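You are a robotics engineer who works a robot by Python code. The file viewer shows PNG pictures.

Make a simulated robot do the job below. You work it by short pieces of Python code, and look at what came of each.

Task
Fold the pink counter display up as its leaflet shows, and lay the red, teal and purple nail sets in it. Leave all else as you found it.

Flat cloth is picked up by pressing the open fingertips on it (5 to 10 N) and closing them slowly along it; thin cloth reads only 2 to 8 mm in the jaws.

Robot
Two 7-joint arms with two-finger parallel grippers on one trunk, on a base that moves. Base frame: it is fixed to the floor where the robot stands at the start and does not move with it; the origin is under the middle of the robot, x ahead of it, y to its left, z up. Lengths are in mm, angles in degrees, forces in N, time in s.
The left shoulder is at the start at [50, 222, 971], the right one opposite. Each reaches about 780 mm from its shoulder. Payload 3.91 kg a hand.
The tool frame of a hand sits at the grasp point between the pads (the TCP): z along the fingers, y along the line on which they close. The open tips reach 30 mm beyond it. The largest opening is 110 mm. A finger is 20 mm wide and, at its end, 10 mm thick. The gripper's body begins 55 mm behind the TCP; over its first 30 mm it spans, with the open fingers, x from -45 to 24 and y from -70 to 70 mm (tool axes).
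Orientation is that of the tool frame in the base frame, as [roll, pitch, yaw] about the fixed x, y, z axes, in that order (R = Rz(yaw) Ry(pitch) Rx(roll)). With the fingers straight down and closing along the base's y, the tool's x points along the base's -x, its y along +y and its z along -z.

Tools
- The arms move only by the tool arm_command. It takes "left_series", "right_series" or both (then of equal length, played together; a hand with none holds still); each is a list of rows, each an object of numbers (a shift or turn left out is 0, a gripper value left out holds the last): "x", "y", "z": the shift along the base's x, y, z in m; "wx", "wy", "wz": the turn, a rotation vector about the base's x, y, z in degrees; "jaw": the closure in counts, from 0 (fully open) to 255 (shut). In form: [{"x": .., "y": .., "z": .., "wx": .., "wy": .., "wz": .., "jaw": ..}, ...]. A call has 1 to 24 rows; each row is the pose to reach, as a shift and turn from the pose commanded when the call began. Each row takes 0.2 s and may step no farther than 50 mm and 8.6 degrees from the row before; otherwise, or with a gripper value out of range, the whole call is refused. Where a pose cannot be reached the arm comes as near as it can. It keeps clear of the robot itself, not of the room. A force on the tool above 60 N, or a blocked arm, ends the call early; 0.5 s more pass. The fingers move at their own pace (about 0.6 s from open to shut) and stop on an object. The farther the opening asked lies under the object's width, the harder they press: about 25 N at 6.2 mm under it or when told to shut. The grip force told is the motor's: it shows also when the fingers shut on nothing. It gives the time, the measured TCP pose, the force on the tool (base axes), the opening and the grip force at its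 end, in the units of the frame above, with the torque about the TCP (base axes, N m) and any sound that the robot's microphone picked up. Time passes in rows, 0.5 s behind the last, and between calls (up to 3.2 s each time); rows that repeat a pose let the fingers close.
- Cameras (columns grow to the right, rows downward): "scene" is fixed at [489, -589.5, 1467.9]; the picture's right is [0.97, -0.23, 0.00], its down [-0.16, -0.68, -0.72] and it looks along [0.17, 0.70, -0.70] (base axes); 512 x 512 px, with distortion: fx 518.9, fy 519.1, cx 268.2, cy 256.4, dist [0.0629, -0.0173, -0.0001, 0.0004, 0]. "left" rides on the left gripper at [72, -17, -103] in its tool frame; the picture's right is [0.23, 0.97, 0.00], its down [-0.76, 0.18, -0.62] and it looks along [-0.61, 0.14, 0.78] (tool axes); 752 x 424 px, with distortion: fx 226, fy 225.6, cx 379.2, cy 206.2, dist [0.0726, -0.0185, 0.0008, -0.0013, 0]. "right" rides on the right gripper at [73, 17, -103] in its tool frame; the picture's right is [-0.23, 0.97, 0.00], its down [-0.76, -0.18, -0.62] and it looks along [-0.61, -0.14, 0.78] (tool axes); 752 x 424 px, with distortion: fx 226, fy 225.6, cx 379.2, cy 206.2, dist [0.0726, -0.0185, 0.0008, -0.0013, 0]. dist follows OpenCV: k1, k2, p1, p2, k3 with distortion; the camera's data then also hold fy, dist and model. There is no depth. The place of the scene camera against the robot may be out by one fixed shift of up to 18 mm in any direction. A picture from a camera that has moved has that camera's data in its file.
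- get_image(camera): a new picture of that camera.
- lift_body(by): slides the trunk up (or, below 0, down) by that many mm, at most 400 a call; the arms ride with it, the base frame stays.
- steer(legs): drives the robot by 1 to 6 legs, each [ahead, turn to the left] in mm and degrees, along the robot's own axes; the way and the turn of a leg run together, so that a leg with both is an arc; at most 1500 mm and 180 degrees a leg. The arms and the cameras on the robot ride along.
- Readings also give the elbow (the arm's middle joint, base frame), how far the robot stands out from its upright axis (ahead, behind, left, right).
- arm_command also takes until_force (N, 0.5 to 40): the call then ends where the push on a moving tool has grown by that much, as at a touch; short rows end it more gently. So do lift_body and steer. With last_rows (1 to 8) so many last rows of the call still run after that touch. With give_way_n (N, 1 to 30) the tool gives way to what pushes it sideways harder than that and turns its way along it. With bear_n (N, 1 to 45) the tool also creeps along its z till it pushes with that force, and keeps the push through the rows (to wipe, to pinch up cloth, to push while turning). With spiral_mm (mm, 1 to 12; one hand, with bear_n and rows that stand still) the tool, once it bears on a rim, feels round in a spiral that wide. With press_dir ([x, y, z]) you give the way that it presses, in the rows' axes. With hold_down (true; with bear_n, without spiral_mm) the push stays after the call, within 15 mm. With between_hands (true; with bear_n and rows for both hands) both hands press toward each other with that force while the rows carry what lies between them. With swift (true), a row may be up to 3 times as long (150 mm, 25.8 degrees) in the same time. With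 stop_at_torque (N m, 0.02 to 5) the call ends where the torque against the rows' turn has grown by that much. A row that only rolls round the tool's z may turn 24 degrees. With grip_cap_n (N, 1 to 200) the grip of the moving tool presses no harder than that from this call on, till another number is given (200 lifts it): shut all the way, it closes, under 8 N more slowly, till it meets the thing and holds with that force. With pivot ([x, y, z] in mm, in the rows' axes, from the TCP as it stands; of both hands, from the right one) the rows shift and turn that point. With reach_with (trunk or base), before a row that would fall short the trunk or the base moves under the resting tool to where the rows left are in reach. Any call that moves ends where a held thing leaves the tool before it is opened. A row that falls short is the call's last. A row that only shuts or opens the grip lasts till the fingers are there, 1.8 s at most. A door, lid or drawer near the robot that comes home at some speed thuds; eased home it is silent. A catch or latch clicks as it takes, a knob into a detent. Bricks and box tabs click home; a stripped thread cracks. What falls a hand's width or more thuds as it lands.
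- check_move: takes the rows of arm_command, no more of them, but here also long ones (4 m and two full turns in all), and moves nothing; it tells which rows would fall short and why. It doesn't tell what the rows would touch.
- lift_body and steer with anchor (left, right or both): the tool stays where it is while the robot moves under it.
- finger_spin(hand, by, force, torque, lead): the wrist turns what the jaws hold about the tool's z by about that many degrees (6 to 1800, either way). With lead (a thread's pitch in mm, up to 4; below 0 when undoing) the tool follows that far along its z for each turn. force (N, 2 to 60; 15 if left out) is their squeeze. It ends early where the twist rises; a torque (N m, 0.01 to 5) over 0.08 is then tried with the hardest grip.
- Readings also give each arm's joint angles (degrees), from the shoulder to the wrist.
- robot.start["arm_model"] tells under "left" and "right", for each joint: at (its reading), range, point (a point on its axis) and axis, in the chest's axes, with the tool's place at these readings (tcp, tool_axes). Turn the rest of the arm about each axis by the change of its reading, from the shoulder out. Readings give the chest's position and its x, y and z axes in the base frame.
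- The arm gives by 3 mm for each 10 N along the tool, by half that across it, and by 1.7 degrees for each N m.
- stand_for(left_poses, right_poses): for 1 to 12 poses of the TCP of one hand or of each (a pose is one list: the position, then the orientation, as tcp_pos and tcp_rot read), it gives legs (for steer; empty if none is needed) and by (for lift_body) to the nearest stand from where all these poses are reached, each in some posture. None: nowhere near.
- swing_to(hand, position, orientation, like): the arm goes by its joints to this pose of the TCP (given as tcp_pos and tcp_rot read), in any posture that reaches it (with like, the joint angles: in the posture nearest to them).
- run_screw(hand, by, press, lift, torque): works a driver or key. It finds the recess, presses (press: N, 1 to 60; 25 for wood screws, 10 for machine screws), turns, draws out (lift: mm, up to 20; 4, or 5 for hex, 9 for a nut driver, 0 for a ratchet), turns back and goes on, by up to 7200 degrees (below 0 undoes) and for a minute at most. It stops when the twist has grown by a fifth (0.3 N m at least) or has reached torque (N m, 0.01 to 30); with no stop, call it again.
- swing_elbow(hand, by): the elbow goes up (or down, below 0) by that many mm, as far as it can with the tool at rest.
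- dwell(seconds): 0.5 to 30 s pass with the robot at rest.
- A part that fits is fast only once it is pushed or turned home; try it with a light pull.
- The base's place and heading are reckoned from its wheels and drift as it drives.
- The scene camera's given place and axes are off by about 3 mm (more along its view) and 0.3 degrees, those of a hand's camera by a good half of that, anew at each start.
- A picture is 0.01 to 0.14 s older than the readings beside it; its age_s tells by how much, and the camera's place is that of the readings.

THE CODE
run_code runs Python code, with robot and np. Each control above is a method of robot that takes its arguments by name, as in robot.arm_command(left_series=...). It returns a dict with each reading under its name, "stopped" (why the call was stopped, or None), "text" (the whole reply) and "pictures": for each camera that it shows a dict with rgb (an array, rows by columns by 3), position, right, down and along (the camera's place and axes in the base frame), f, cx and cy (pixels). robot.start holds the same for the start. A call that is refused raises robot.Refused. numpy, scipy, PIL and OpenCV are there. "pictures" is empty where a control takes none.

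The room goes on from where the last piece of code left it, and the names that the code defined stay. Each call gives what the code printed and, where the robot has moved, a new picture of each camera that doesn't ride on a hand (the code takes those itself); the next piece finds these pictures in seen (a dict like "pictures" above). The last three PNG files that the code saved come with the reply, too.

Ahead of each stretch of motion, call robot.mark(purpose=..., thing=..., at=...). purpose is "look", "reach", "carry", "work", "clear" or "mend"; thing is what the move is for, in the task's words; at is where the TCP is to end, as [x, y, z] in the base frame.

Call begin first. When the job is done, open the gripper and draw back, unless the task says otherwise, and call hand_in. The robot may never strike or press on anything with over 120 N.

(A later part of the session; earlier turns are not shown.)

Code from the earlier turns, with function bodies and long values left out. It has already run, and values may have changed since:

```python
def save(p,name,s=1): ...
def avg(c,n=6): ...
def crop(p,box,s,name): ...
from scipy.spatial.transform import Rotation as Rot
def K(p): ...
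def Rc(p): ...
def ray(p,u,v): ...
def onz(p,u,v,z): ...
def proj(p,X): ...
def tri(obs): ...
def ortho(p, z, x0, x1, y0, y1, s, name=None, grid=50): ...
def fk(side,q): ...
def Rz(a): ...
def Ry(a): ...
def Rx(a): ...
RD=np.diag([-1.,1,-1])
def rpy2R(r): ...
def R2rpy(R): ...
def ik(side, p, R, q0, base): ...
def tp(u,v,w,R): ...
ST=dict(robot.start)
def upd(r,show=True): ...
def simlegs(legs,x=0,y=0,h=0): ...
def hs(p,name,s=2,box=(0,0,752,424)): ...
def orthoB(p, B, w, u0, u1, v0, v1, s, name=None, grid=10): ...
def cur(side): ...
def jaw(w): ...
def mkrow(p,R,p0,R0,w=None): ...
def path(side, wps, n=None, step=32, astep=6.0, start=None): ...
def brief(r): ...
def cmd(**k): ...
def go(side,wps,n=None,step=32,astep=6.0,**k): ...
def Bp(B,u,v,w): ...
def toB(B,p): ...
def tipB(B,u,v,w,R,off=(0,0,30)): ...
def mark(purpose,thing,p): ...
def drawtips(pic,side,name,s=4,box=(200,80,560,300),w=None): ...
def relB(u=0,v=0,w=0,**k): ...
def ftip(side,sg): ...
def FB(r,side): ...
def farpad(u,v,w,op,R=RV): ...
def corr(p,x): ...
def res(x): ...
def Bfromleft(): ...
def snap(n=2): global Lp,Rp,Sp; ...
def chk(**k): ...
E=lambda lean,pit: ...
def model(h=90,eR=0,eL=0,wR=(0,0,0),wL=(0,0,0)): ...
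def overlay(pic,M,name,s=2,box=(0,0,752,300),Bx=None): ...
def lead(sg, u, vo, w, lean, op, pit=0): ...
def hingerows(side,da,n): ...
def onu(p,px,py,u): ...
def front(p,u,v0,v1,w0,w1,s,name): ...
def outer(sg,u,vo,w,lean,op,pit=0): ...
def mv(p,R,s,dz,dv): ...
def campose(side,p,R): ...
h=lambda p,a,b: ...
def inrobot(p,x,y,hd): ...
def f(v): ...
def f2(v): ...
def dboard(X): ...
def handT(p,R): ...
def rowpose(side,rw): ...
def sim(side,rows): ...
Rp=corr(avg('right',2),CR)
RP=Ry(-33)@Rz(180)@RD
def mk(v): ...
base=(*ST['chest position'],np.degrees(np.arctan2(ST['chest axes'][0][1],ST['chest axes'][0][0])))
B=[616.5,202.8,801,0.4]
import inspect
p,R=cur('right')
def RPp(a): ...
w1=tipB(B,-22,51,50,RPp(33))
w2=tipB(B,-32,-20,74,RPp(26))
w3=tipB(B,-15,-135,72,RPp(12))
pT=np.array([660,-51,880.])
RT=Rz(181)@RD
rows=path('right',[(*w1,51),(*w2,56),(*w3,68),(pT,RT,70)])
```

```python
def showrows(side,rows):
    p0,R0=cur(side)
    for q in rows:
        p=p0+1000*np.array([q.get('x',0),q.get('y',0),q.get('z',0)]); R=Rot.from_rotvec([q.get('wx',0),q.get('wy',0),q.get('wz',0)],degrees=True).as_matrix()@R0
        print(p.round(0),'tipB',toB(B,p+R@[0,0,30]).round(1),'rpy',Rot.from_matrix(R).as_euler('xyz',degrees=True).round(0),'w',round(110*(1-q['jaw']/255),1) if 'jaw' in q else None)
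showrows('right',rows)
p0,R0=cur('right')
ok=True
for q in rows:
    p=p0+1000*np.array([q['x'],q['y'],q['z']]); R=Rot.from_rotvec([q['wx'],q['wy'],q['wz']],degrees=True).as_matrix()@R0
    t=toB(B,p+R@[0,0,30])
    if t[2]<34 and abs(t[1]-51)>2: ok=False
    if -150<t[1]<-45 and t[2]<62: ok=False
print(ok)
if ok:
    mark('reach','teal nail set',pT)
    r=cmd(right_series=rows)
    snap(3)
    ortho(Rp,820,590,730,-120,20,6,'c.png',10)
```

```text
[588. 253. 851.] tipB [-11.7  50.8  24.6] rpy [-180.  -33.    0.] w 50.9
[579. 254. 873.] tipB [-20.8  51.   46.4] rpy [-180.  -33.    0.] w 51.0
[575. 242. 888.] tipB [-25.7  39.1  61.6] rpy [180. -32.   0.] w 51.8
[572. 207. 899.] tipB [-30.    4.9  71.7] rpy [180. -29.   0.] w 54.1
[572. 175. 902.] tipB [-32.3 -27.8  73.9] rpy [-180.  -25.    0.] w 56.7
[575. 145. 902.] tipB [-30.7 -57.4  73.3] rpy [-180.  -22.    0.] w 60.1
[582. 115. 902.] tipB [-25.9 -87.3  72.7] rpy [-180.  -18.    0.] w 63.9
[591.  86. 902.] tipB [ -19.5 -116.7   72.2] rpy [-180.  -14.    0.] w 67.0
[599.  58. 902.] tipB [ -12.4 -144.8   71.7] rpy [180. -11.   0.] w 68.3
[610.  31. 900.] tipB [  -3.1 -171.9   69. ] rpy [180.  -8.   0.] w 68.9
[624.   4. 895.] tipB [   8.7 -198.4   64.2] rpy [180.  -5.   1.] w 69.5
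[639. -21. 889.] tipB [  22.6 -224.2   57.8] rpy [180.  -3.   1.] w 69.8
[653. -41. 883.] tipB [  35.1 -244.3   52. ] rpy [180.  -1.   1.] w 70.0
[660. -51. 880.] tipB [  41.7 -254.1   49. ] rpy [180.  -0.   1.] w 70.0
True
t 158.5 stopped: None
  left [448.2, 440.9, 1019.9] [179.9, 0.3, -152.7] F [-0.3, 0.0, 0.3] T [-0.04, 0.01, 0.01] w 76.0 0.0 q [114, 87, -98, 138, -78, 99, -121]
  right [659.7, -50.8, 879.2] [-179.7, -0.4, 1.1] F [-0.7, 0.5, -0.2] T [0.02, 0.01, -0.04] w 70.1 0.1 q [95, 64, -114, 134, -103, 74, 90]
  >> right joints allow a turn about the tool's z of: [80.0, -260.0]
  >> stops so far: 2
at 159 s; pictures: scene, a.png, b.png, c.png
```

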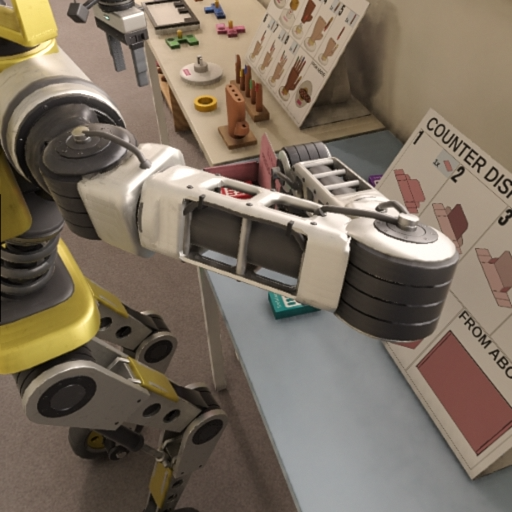

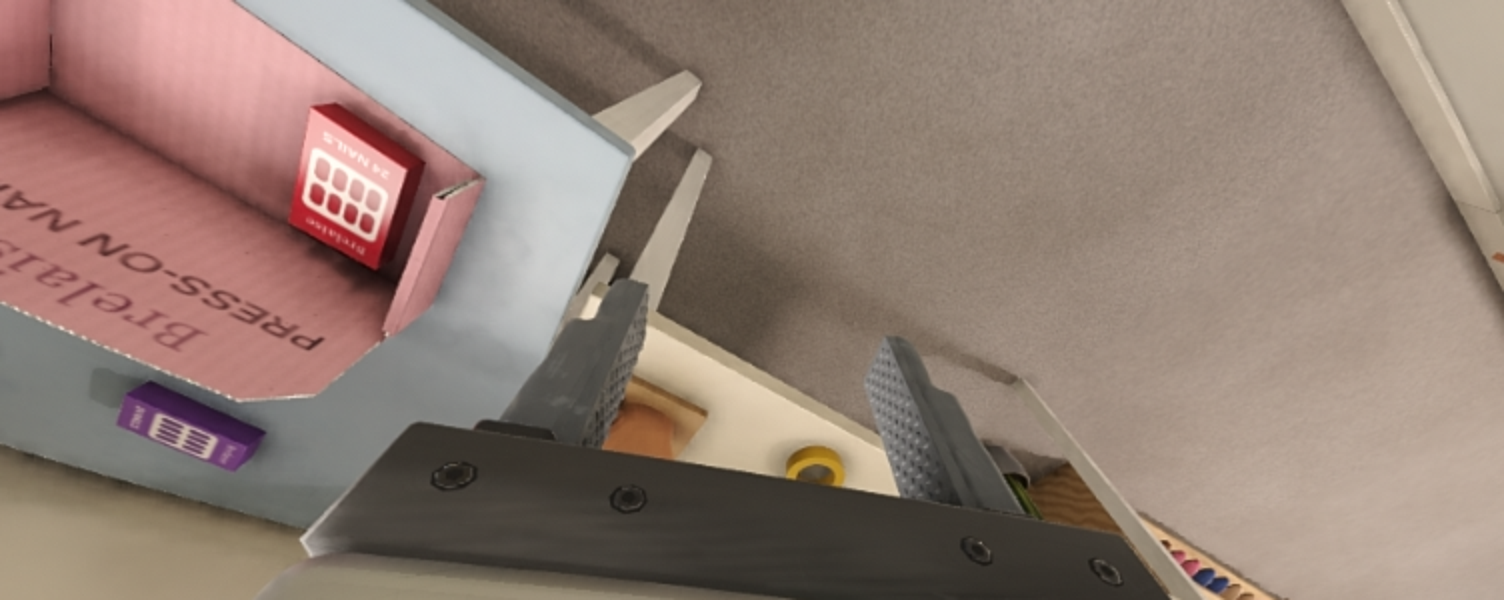

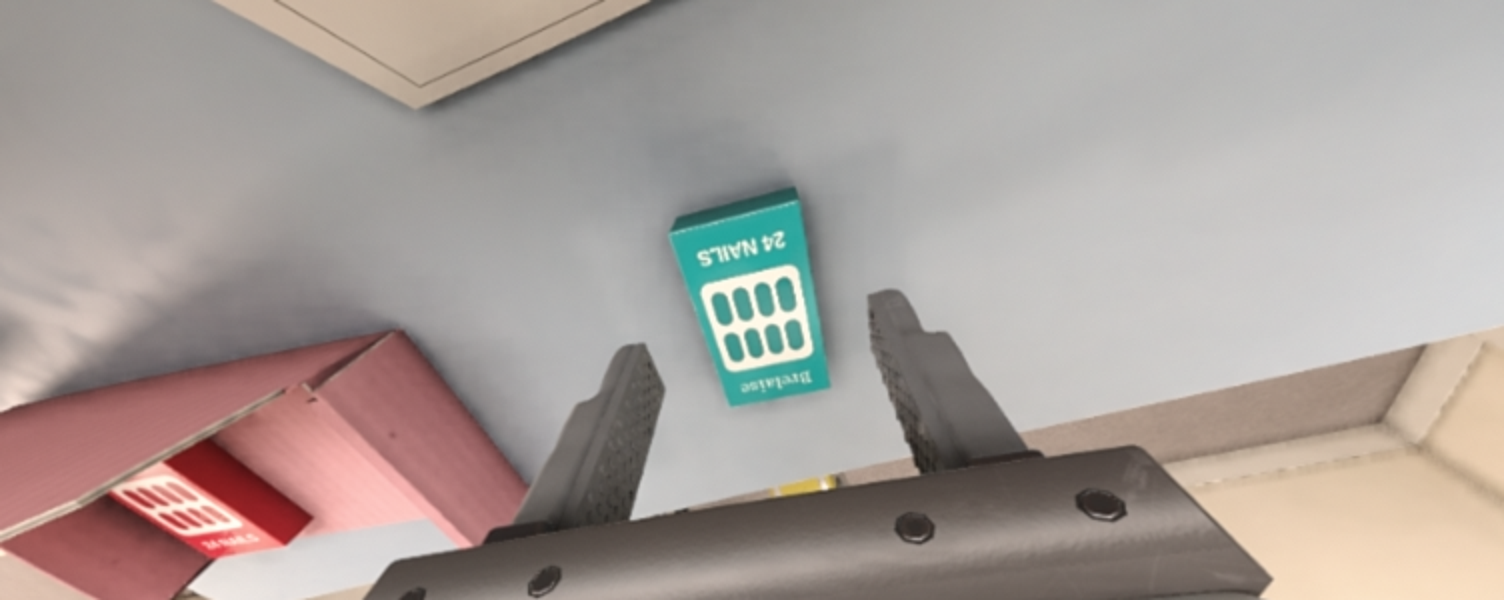

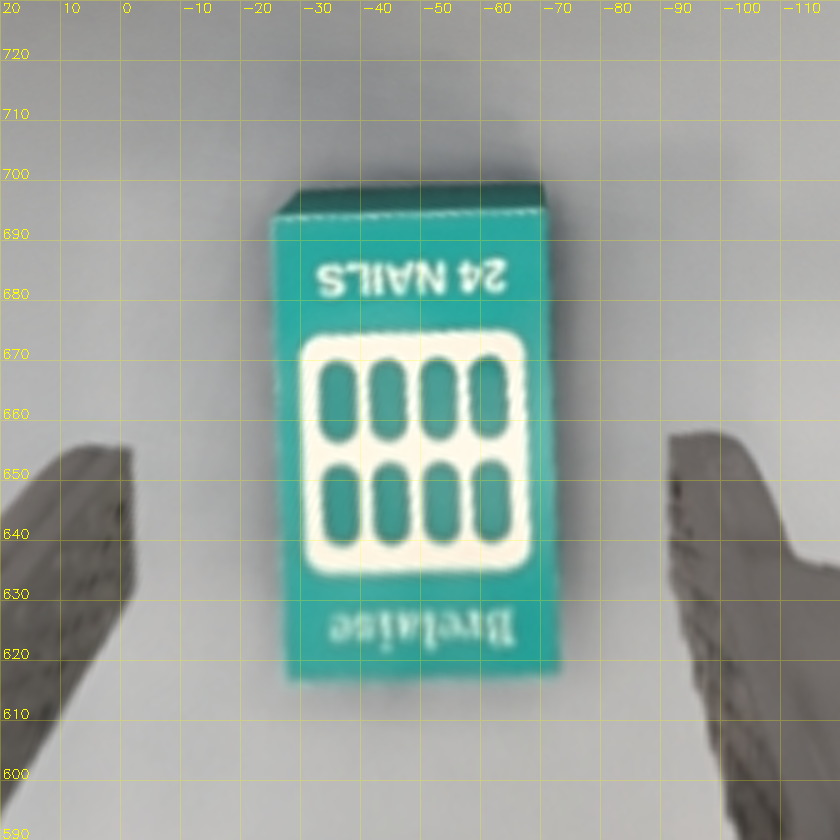

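```python
print(ST['right_elbow'])
pT=np.array([656.5,-49.4,837.]); RT=Rz(181.7)@RD
rows=path('right',[(pT,RT,64)],n=4); chk(right_series=rows)
mark('reach','teal nail set',pT)
r=cmd(right_series=rows)
if not r['stopped'] and np.linalg.norm(r['right_force'])<3:
    r=cmd(right_series=[dict(jaw=jaw(36))],grip_cap_n=15)
snap(2)
```

```text
[647.6, -329.7, 1155.4]
t 159.7 stopped: None
  left [448.3, 440.8, 1020.2] [179.9, 0.3, -152.7] F [-0.3, -0.5, 0.7] T [0.0, -0.02, 0.0] w 76.0 0.1 q [114, 87, -98, 138, -78, 99, -121]
  right [657.8, -50.5, 839.1] [179.8, 0.2, 1.9] F [-1.1, -0.9, -0.6] T [0.02, 0.01, 0.04] w 63.9 0.1 q [90, 61, -119, 131, -110, 69, 92]
  >> right joints allow a turn about the tool's z of: [80.0, -270.0]
  >> stops so far: 2
t 160.8 stopped: None
  left [448.2, 440.9, 1019.9] [179.9, 0.3, -152.7] F [-0.5, 0.4, 0.1] T [0.02, -0.01, 0.03] w 76.0 0.1 q [114, 87, -98, 138, -78, 99, -121]
  right [657.4, -50.0, 839.1] [179.8, 0.2, 1.9] F [-0.1, 0.2, 0.3] T [0.03, 0.02, -0.01] w 44.6 14.9 q [90, 61, -118, 131, -110, 69, 92]
  >> left_mean force: [0.1, -0.23, -0.1]
  >> right_mean force: [-0.06, 0.01, -0.06]
  >> right joints allow a turn about the tool's z of: [80.0, -270.0]
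  >> stops so far: 2
at 161 s; pictures: scene, a.png, b.png
```

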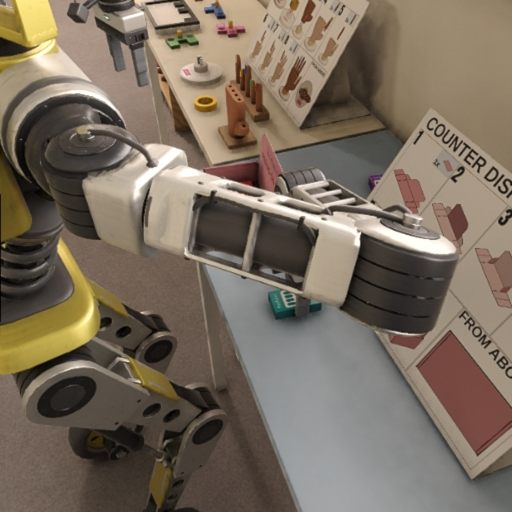

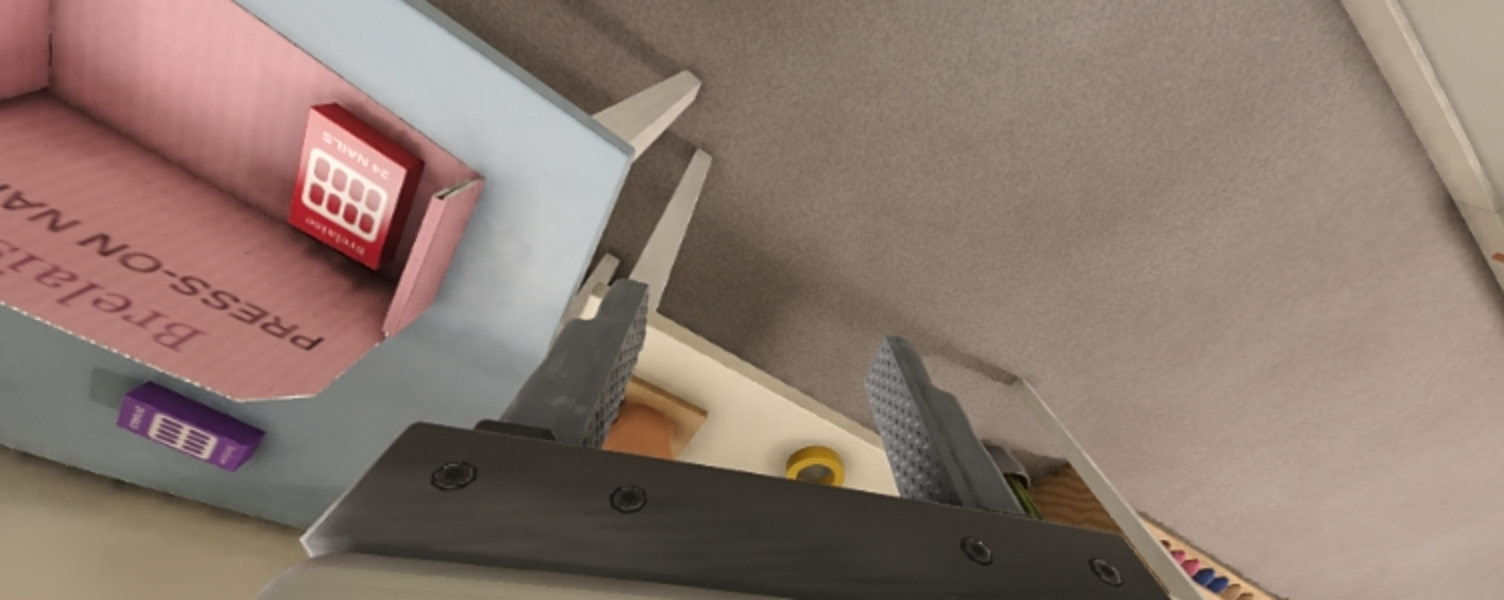

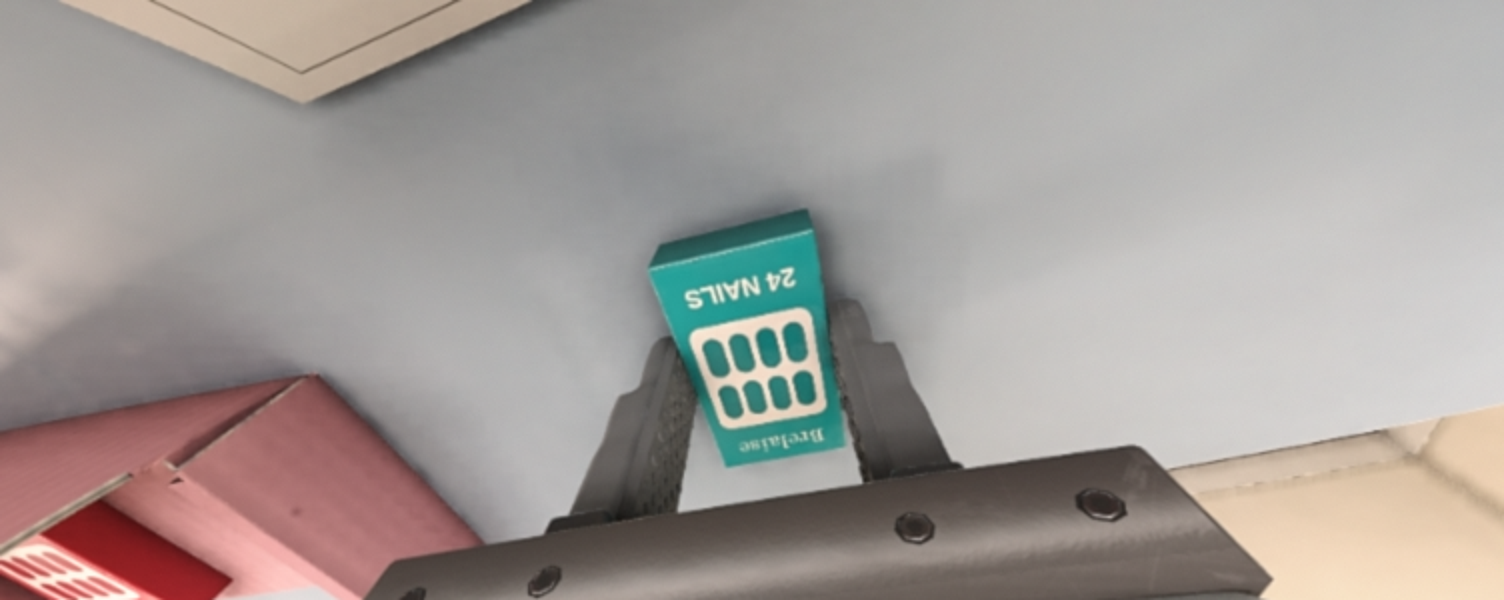

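```python
p,R=cur('right')
yaw0=Rot.from_matrix(R).as_euler('xyz',degrees=True)[2]
tot=180+B[3]-yaw0
pe=Bp(B,-7,-8.5,74)
wps=[(np.array([651,-44,878.]),Rz(22)@R),(np.array([620,30,904.]),Rz(80)@R),(np.array([600,120,907.]),Rz(130)@R),(np.array([605,184,897.]),Rz(163)@R),(pe,Rz(tot)@R)]
rows=path('right',wps,n=24,step=60,astep=6)
showrows('right',rows); chk(right_series=rows)
mark('carry','teal nail set',Bp(B,-7,-8.5,40))
r=cmd(right_series=rows)
snap(3)
orthoB(Rp,B,21,-80,80,-110,110,5,'c.png')
```

```text
[657. -50. 846.] tipB [  38.3 -253.    15. ] rpy [180.   0.   5.] w None
[655. -49. 859.] tipB [  36.6 -251.7   28.4] rpy [180.   0.  11.] w None
[653. -46. 873.] tipB [  34.2 -249.    42.2] rpy [180.   0.  19.] w None
[650. -42. 881.] tipB [  31.4 -245.4   49.7] rpy [180.   0.  27.] w None
[646. -36. 886.] tipB [  27.8 -239.3   55.3] rpy [180.   0.  35.] w None
[642. -28. 891.] tipB [  23.6 -230.7   60.1] rpy [180.   0.  43.] w None
[637. -17. 895.] tipB [  19.1 -220.3   64.2] rpy [180.   0.  51.] w None
[632.  -5. 899.] tipB [  14.4 -208.5   67.6] rpy [180.   0.  59.] w None
[628.   7. 901.] tipB [   9.9 -195.9   70.2] rpy [180.   0.  67.] w None
[623.  20. 903.] tipB [   5.6 -183.3   72. ] rpy [180.   0.  75.] w None
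[619.  32. 904.] tipB [   1.8 -171.    73.1] rpy [180.   0.  83.] w None
[615.  45. 905.] tipB [  -2.1 -158.2   73.9] rpy [180.   0.  91.] w None
[611.  58. 906.] tipB [  -6.2 -144.4   74.6] rpy [180.   0.  99.] w None
[607.  73. 906.] tipB [ -10.2 -129.8   75.2] rpy [180.   0. 107.] w None
[604.  88. 907.] tipB [ -13.6 -114.7   75.6] rpy [180.   0. 115.] w None
[601. 103. 907.] tipB [-16.  -99.5  75.9] rpy [180.   0. 123.] w None
[600. 118. 907.] tipB [-16.9 -84.4  76. ] rpy [180.   0. 131.] w None
[600. 135. 906.] tipB [-16.5 -68.1  75.5] rpy [180.   0. 139.] w None
[601. 153. 905.] tipB [-15.3 -50.1  73.7] rpy [180.   0. 147.] w None
[603. 169. 902.] tipB [-13.7 -33.3  70.8] rpy [180.   0. 155.] w None
[605. 182. 898.] tipB [-11.9 -20.8  67.1] rpy [180.   0. 163.] w None
[606. 189. 891.] tipB [-10.  -13.5  60.1] rpy [180.   0. 171.] w None
[608. 193. 881.] tipB [-8.  -9.5 49.7] rpy [180.   0. 177.] w None
[610. 194. 875.] tipB [-6.9 -8.4 44. ] rpy [ 180.    0. -180.] w None
t 166.1 stopped: None
  left [448.3, 440.9, 1019.9] [179.9, 0.3, -152.7] F [-0.5, -0.9, 0.3] T [0.0, 0.0, -0.02] w 76.0 0.1 q [114, 87, -98, 138, -78, 99, -121]
  right [610.2, 195.5, 873.4] [179.7, 0.1, -180.0] F [0.2, 0.7, 0.6] T [0.0, 0.0, 0.05] w 44.6 13.5 q [92, 10, -109, 105, -93, 72, -64]
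  >> right joints allow a turn about the tool's z of: [240.0, -100.0]
  >> stops so far: 2
at 166 s; pictures: scene, a.png, b.png, c.png
```

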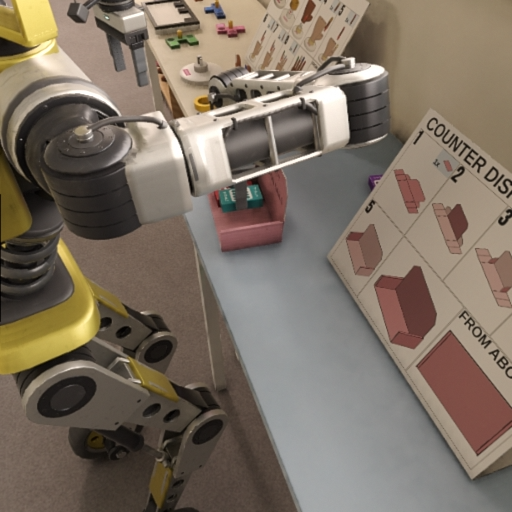

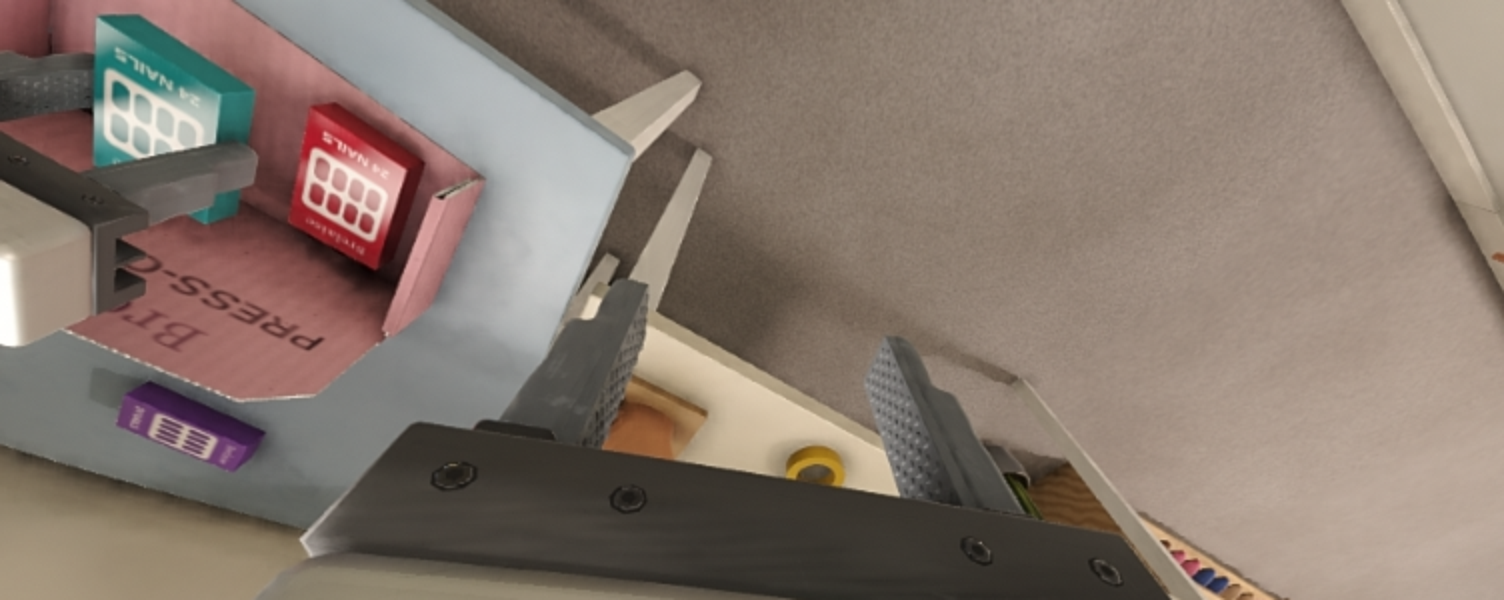

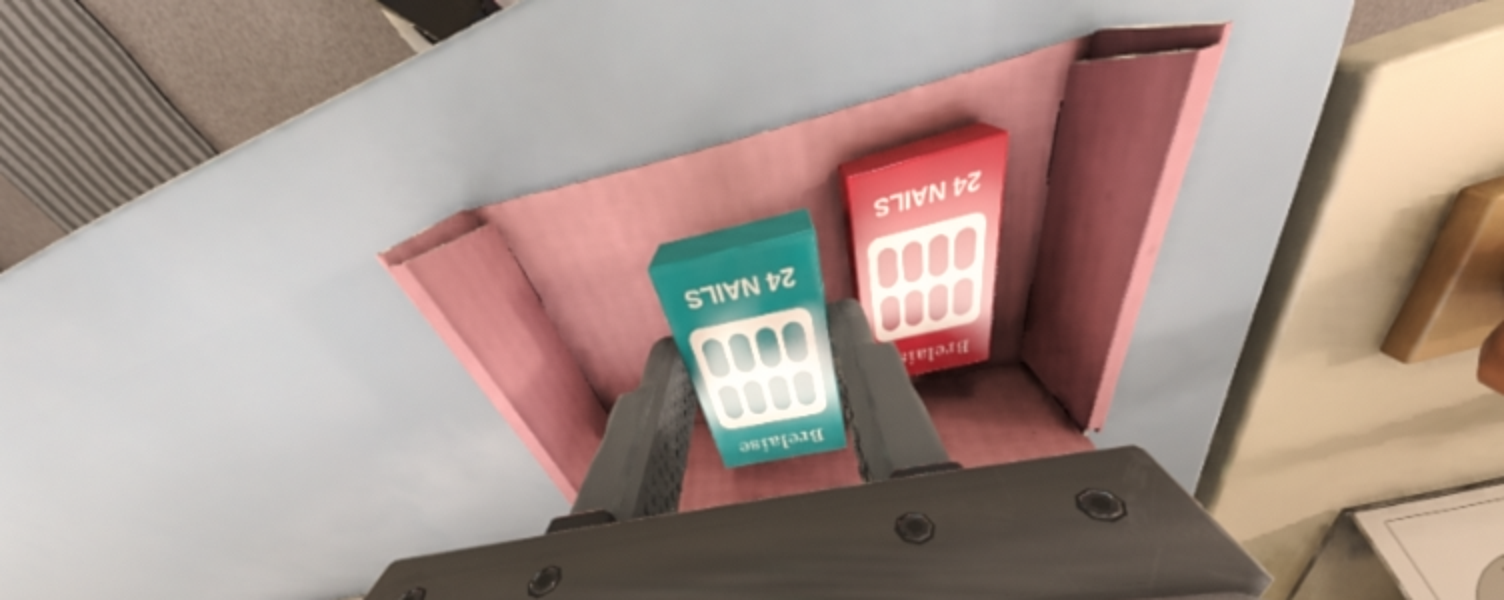

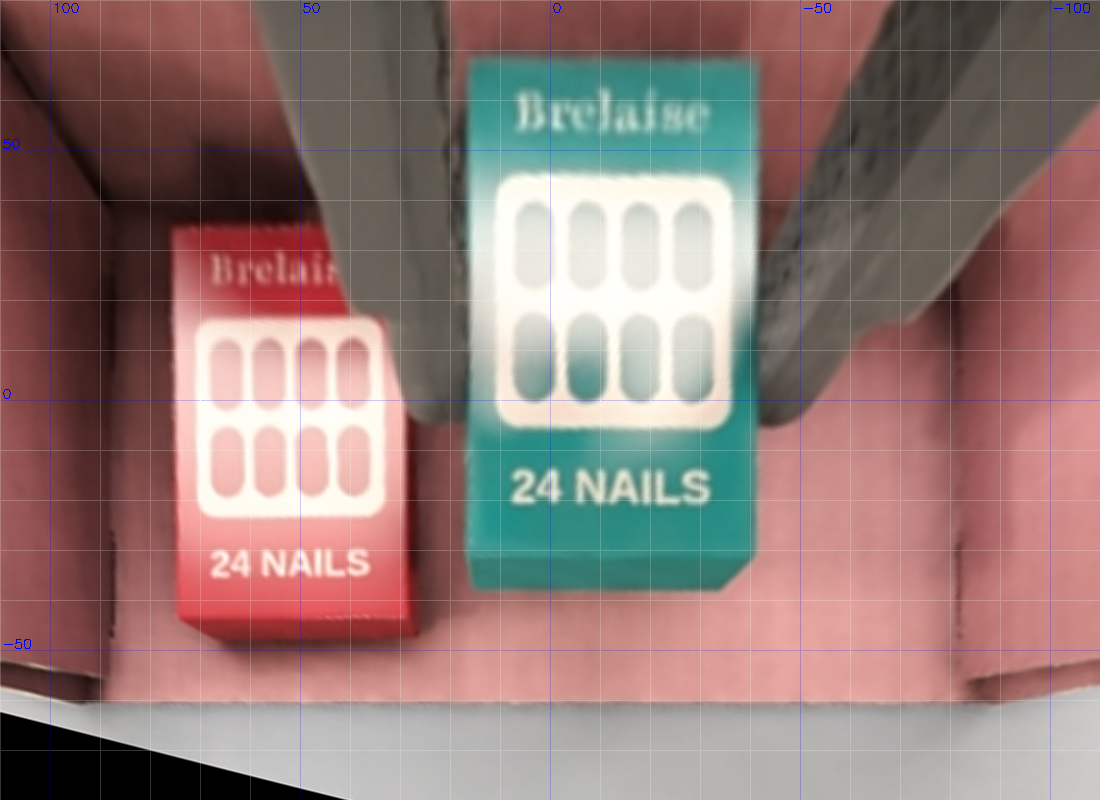

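```python
p,R=cur('right'); t=toB(B,p+R@[0,0,30]); print(t)
du=-6-t[0]; dv=-9-t[1]
rows=[relB(du*a,dv*a,w-t[2]) for a,w in ((.5,34),(1,24),(1,16),(1,12),(1,10),(1,8.8))]
mark('carry','teal nail set',Bp(B,-6,-9,40))
r=cmd(right_series=rows,until_force=2.5)
print(ftip('right',1),ftip('right',-1))
if ftip('right',1)[2]<12:
    mark('clear','teal nail set',Bp(B,-8,-9,100))
    r=cmd(right_series=[dict(jaw=jaw(50.5))])
    print(ftip('right',1),ftip('right',-1))
snap(3)
orthoB(Rp,B,21,-80,80,-110,110,5,'c.png')
```

```text
[-6.29735521 -7.09913061 42.40045692]
t 168.0 stopped: None
  left [448.3, 440.9, 1019.9] [179.9, 0.3, -152.7] F [0.0, 0.0, 1.1] T [0.02, 0.02, 0.0] w 76.0 0.1 q [114, 87, -98, 138, -78, 99, -121]
  right [609.8, 192.9, 840.0] [179.7, 0.3, -179.8] F [0.2, 0.3, 0.0] T [-0.01, 0.02, -0.03] w 44.6 14.3 q [89, 9, -112, 103, -97, 69, -64]
  >> right joints allow a turn about the tool's z of: [240.0, -100.0]
  >> stops so far: 2
[-6.5 12.6  9.1] [ -6.7 -32.    8.9]
t 168.5 stopped: None
  left [448.3, 440.9, 1019.9] [179.9, 0.3, -152.7] F [-0.2, 0.1, -0.2] T [-0.03, -0.02, -0.04] w 76.0 0.0 q [114, 87, -98, 138, -78, 99, -121]
  right [609.8, 192.9, 839.9] [179.7, 0.3, -179.8] F [0.1, -0.1, 0.8] T [-0.02, 0.02, 0.0] w 50.8 0.1 q [89, 9, -112, 103, -97, 69, -64]
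  >> left_mean force: [-0.09, 0.24, -0.15]
  >> right_mean force: [0.03, 0.21, -0.05]
  >> right joints allow a turn about the tool's z of: [240.0, -100.0]
  >> stops so far: 2
[-6.5 15.7  9. ] [ -6.7 -35.1   8.8]
at 169 s; pictures: scene, a.png, b.png, c.png
```

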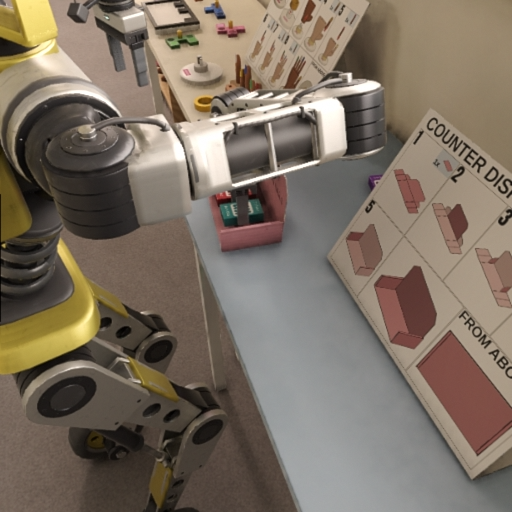

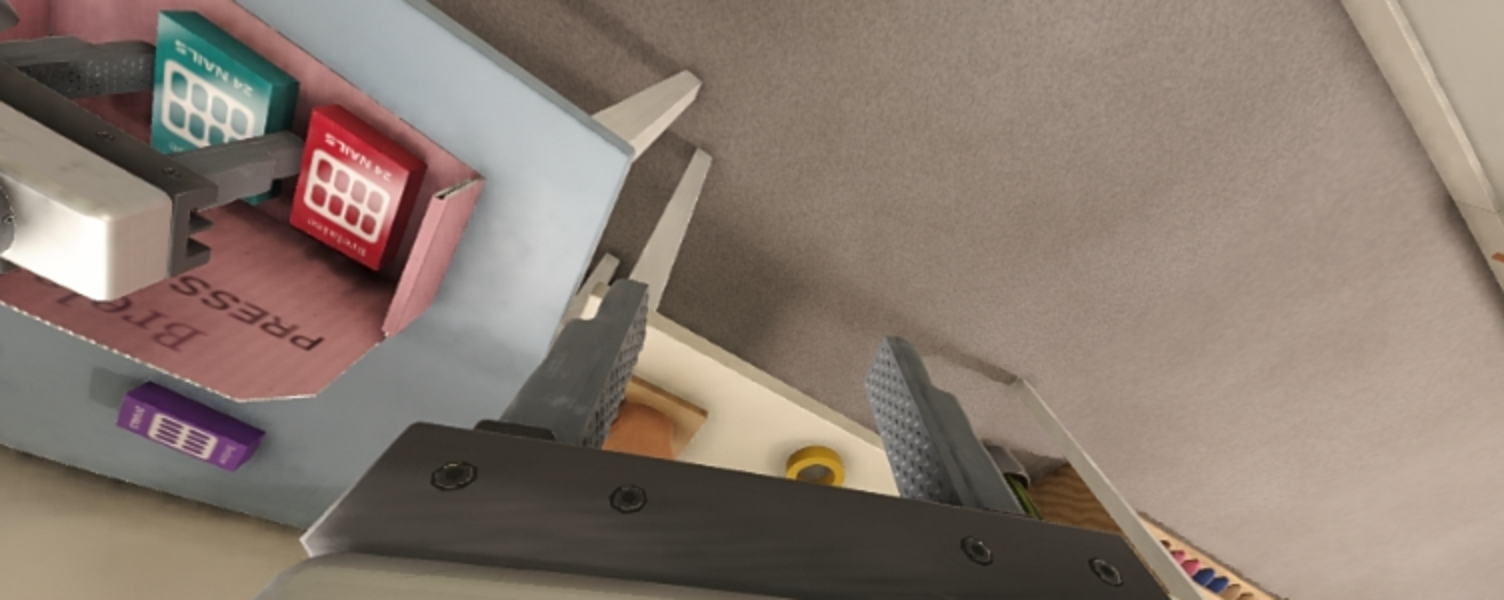

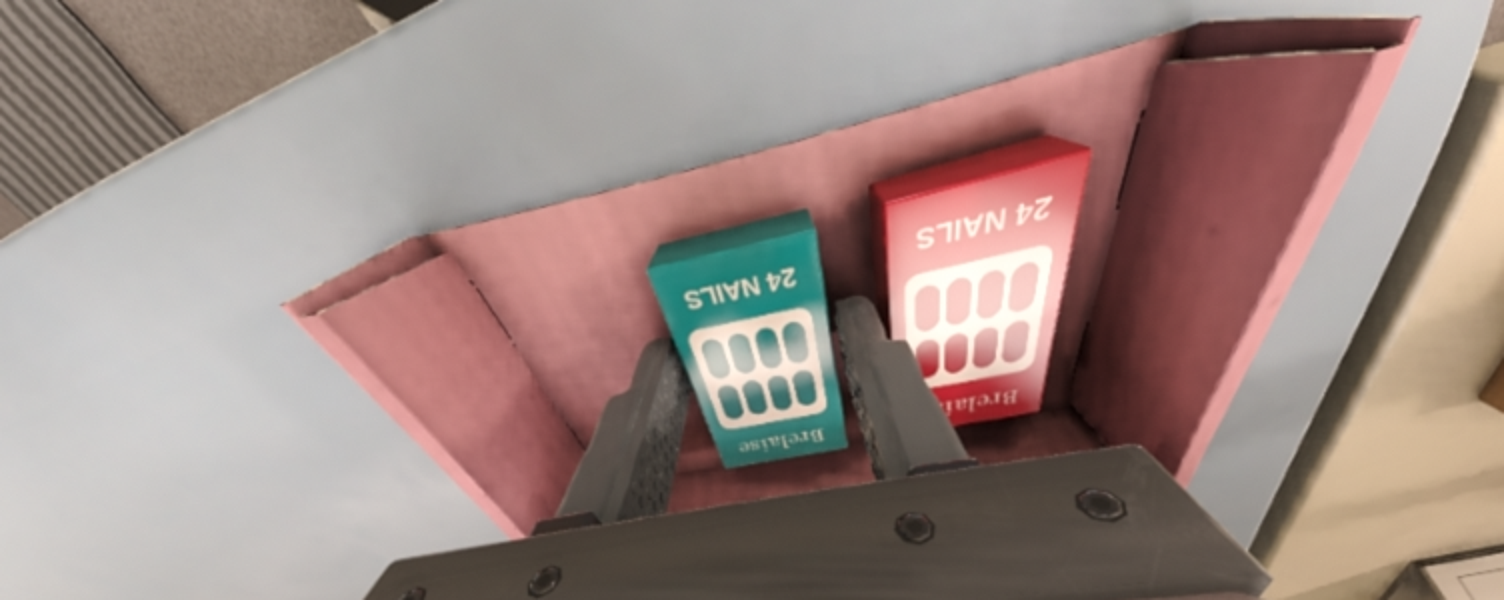

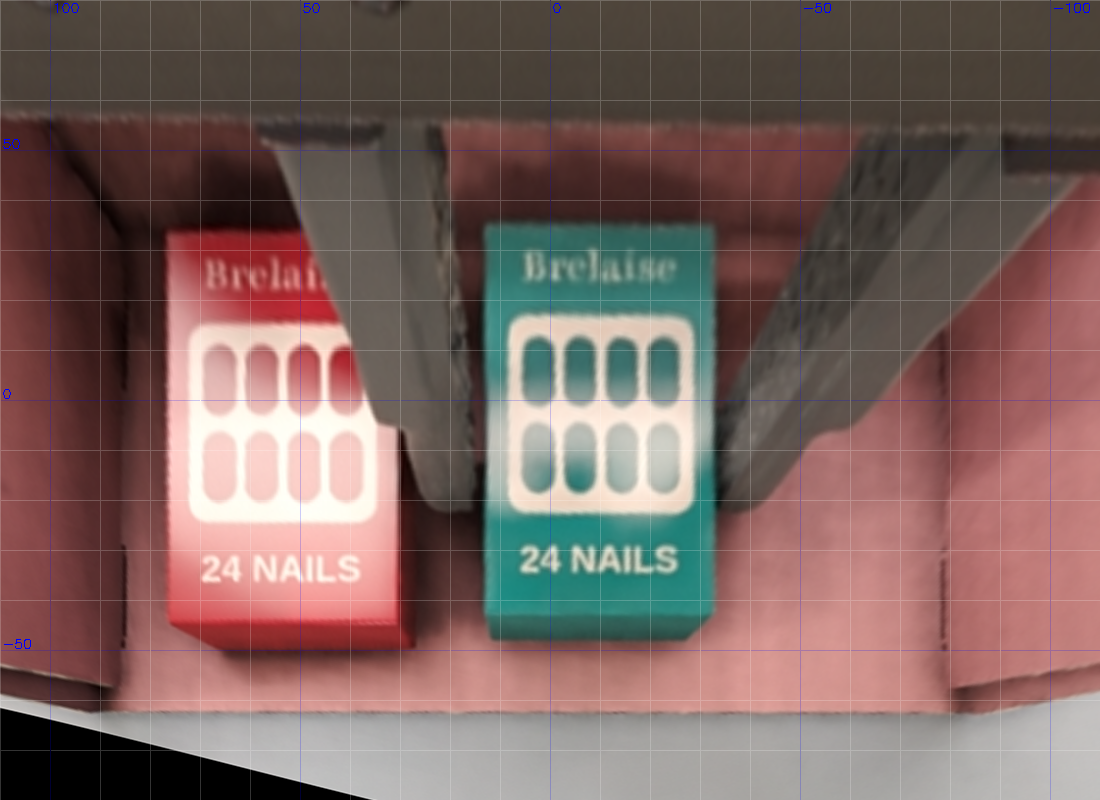

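```python
PB=[913,199,801,-6]
hov=tipB(PB,-15,0,50,E(0,20))
wps=[(*tipB(B,-7,-9.7,45,RD),51),(*tipB(B,2,-9,115,Rz(-1)@E(0,4)),70),(*tipB(B,62,-8,157,Rz(-3)@E(0,10)),92),(*tipB(B,165,-6,138,Rz(-5)@E(0,17)),100),(*hov,100)]
rows=path('right',wps)
showrows('right',rows); print(robot.check_move(right_series=rows)['text'])
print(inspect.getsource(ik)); print(base)
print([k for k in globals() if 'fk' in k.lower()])
print(ST['right_elbow'], {k:ST[k] for k in ST if 'chest' in k})
```

```text
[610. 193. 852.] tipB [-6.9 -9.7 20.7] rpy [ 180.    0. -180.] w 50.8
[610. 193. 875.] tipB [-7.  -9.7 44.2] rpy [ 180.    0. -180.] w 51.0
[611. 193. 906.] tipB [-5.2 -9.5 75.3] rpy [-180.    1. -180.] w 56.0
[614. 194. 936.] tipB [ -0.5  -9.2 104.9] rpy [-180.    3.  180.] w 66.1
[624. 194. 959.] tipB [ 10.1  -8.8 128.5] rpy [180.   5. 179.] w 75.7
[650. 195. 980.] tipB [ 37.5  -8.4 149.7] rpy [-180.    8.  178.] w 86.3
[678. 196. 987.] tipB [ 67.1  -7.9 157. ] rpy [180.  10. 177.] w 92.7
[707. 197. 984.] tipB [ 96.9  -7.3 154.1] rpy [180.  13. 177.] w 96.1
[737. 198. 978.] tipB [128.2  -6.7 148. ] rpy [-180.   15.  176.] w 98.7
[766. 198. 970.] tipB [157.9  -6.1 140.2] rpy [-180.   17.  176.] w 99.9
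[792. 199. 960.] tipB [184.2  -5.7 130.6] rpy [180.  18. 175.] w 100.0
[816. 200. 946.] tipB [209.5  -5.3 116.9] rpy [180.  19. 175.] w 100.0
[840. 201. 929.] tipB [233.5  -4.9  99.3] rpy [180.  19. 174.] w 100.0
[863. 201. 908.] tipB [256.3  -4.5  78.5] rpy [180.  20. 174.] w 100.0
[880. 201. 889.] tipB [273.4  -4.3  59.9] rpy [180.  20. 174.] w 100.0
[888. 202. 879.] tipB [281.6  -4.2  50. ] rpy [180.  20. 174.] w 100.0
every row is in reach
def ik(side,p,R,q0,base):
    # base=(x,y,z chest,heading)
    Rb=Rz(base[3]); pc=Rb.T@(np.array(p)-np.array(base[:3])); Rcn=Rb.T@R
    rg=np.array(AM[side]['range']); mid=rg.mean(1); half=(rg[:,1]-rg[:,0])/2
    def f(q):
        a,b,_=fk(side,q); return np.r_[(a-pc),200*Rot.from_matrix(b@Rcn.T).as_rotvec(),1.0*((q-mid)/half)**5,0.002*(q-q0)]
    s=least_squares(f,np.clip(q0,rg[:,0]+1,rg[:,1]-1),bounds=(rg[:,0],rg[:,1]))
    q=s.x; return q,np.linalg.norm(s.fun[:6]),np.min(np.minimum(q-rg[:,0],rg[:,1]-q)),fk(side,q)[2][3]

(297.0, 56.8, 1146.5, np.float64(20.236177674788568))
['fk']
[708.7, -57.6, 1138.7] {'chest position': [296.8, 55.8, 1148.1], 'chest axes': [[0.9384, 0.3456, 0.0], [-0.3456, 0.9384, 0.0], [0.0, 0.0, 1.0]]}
at 169 s; pictures: scene
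```

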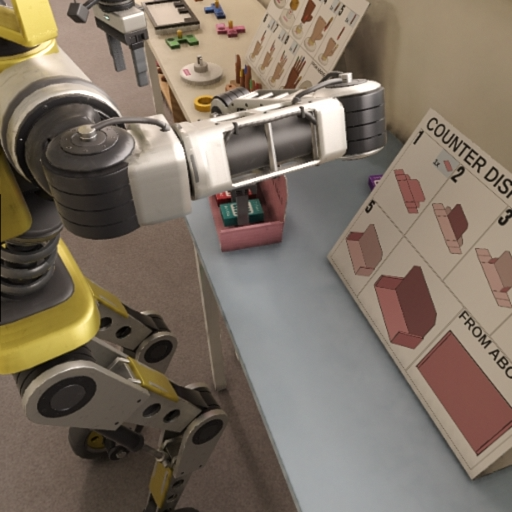

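```python
def links(side,q):
    P=fk(side,q)[2]; return [np.array(base[:3])+Rz(base[3])@np.array(a) for a in P]
q=np.array(ST['right_joint angles'],float)
print(np.round(links('right',q)))
a0=np.array([744,41,801.]); a1=np.array([894,61,1063.]); e=np.array([20,-150,0.]);e/=np.linalg.norm(e)
LP=np.array([a0+(a1-a0)*s+e*t for s in np.linspace(0,1,16) for t in np.linspace(0,420,22)])
def clr(q):
    L=links('right',q); pts=np.array([L[i]+(L[j]-L[i])*s for i,j in((1,3),(3,5)) for s in np.linspace(0,1,12)])
    return np.min(np.linalg.norm(pts[:,None]-LP[None],axis=2)).round(0),np.round(L[3]),np.round(L[5])
for w in wps+[tipB(PB,0,0,9,E(0,20))]:
    q,err,m,_=ik('right',w[0],w[1],q,base); print(np.round(q),round(err,2),round(m),clr(q))
```

```text
[[ 398.  -74. 1146.]
 [ 421. -134. 1146.]
 [ 508. -117. 1145.]
 [ 709.  -58. 1134.]
 [ 690.   27. 1099.]
 [ 610.  192. 1029.]
 [ 610.  192.  974.]]
[  88.   11. -103.  105.  -96.   77.  -65.] 0.0 34 (np.float64(206.0), array([ 711.,  -69., 1131.]), array([ 610.,  193., 1066.]))
[ 101.   11. -103.  108.  -86.   78.  -63.] 0.0 34 (np.float64(244.0), array([ 707.,  -68., 1200.]), array([ 603.,  194., 1135.]))
[ 108.   12. -104.  102.  -84.   80.  -69.] 0.0 35 (np.float64(264.0), array([ 700.,  -79., 1235.]), array([ 640.,  197., 1175.]))
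[ 102.   13. -105.   88.  -95.   81.  -80.] 0.0 34 (np.float64(212.0), array([ 709.,  -81., 1202.]), array([ 717.,  203., 1149.]))
[  85.    7. -100.   56. -108.   74. -100.] 0.0 30 (np.float64(121.0), array([ 705.,  -48., 1116.]), array([ 823.,  208., 1058.]))
[  79.    4.  -99.   46. -111.   70. -105.] 0.0 27 (np.float64(105.0), array([ 695.,  -34., 1088.]), array([ 838.,  207., 1017.]))
at 169 s; pictures: none, as the robot has not moved
```

```python
mark('reach','purple nail set',hov[0])
r=cmd(right_series=rows)
print(ST['right_elbow'],clr(np.array(ST['right_joint angles'],float)),ST['chest position'])
snap(3)
ortho(Rp,820,843,983,130,270,6,'c.png',10)
```

```text
t 172.2 stopped: None
  left [448.3, 440.8, 1020.0] [179.9, 0.3, -152.7] F [0.3, -0.1, -0.1] T [0.01, -0.01, 0.01] w 76.0 0.1 q [113, 87, -99, 138, -79, 99, -121]
  right [888.2, 200.8, 877.9] [-180.0, 19.8, 174.1] F [-0.2, -0.2, 0.7] T [0.03, 0.0, 0.02] w 98.7 0.0 q [89, 6, -110, 55, -99, 68, -99]
  >> right joints allow a turn about the tool's z of: [270.0, -70.0]
  >> stops so far: 2
[703.0, -42.9, 1139.5] (np.float64(124.0), array([ 704.,  -41., 1136.]), array([ 825.,  208., 1055.])) [296.6, 56.8, 1149.3]
at 172 s; pictures: scene, a.png, b.png, c.png
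```

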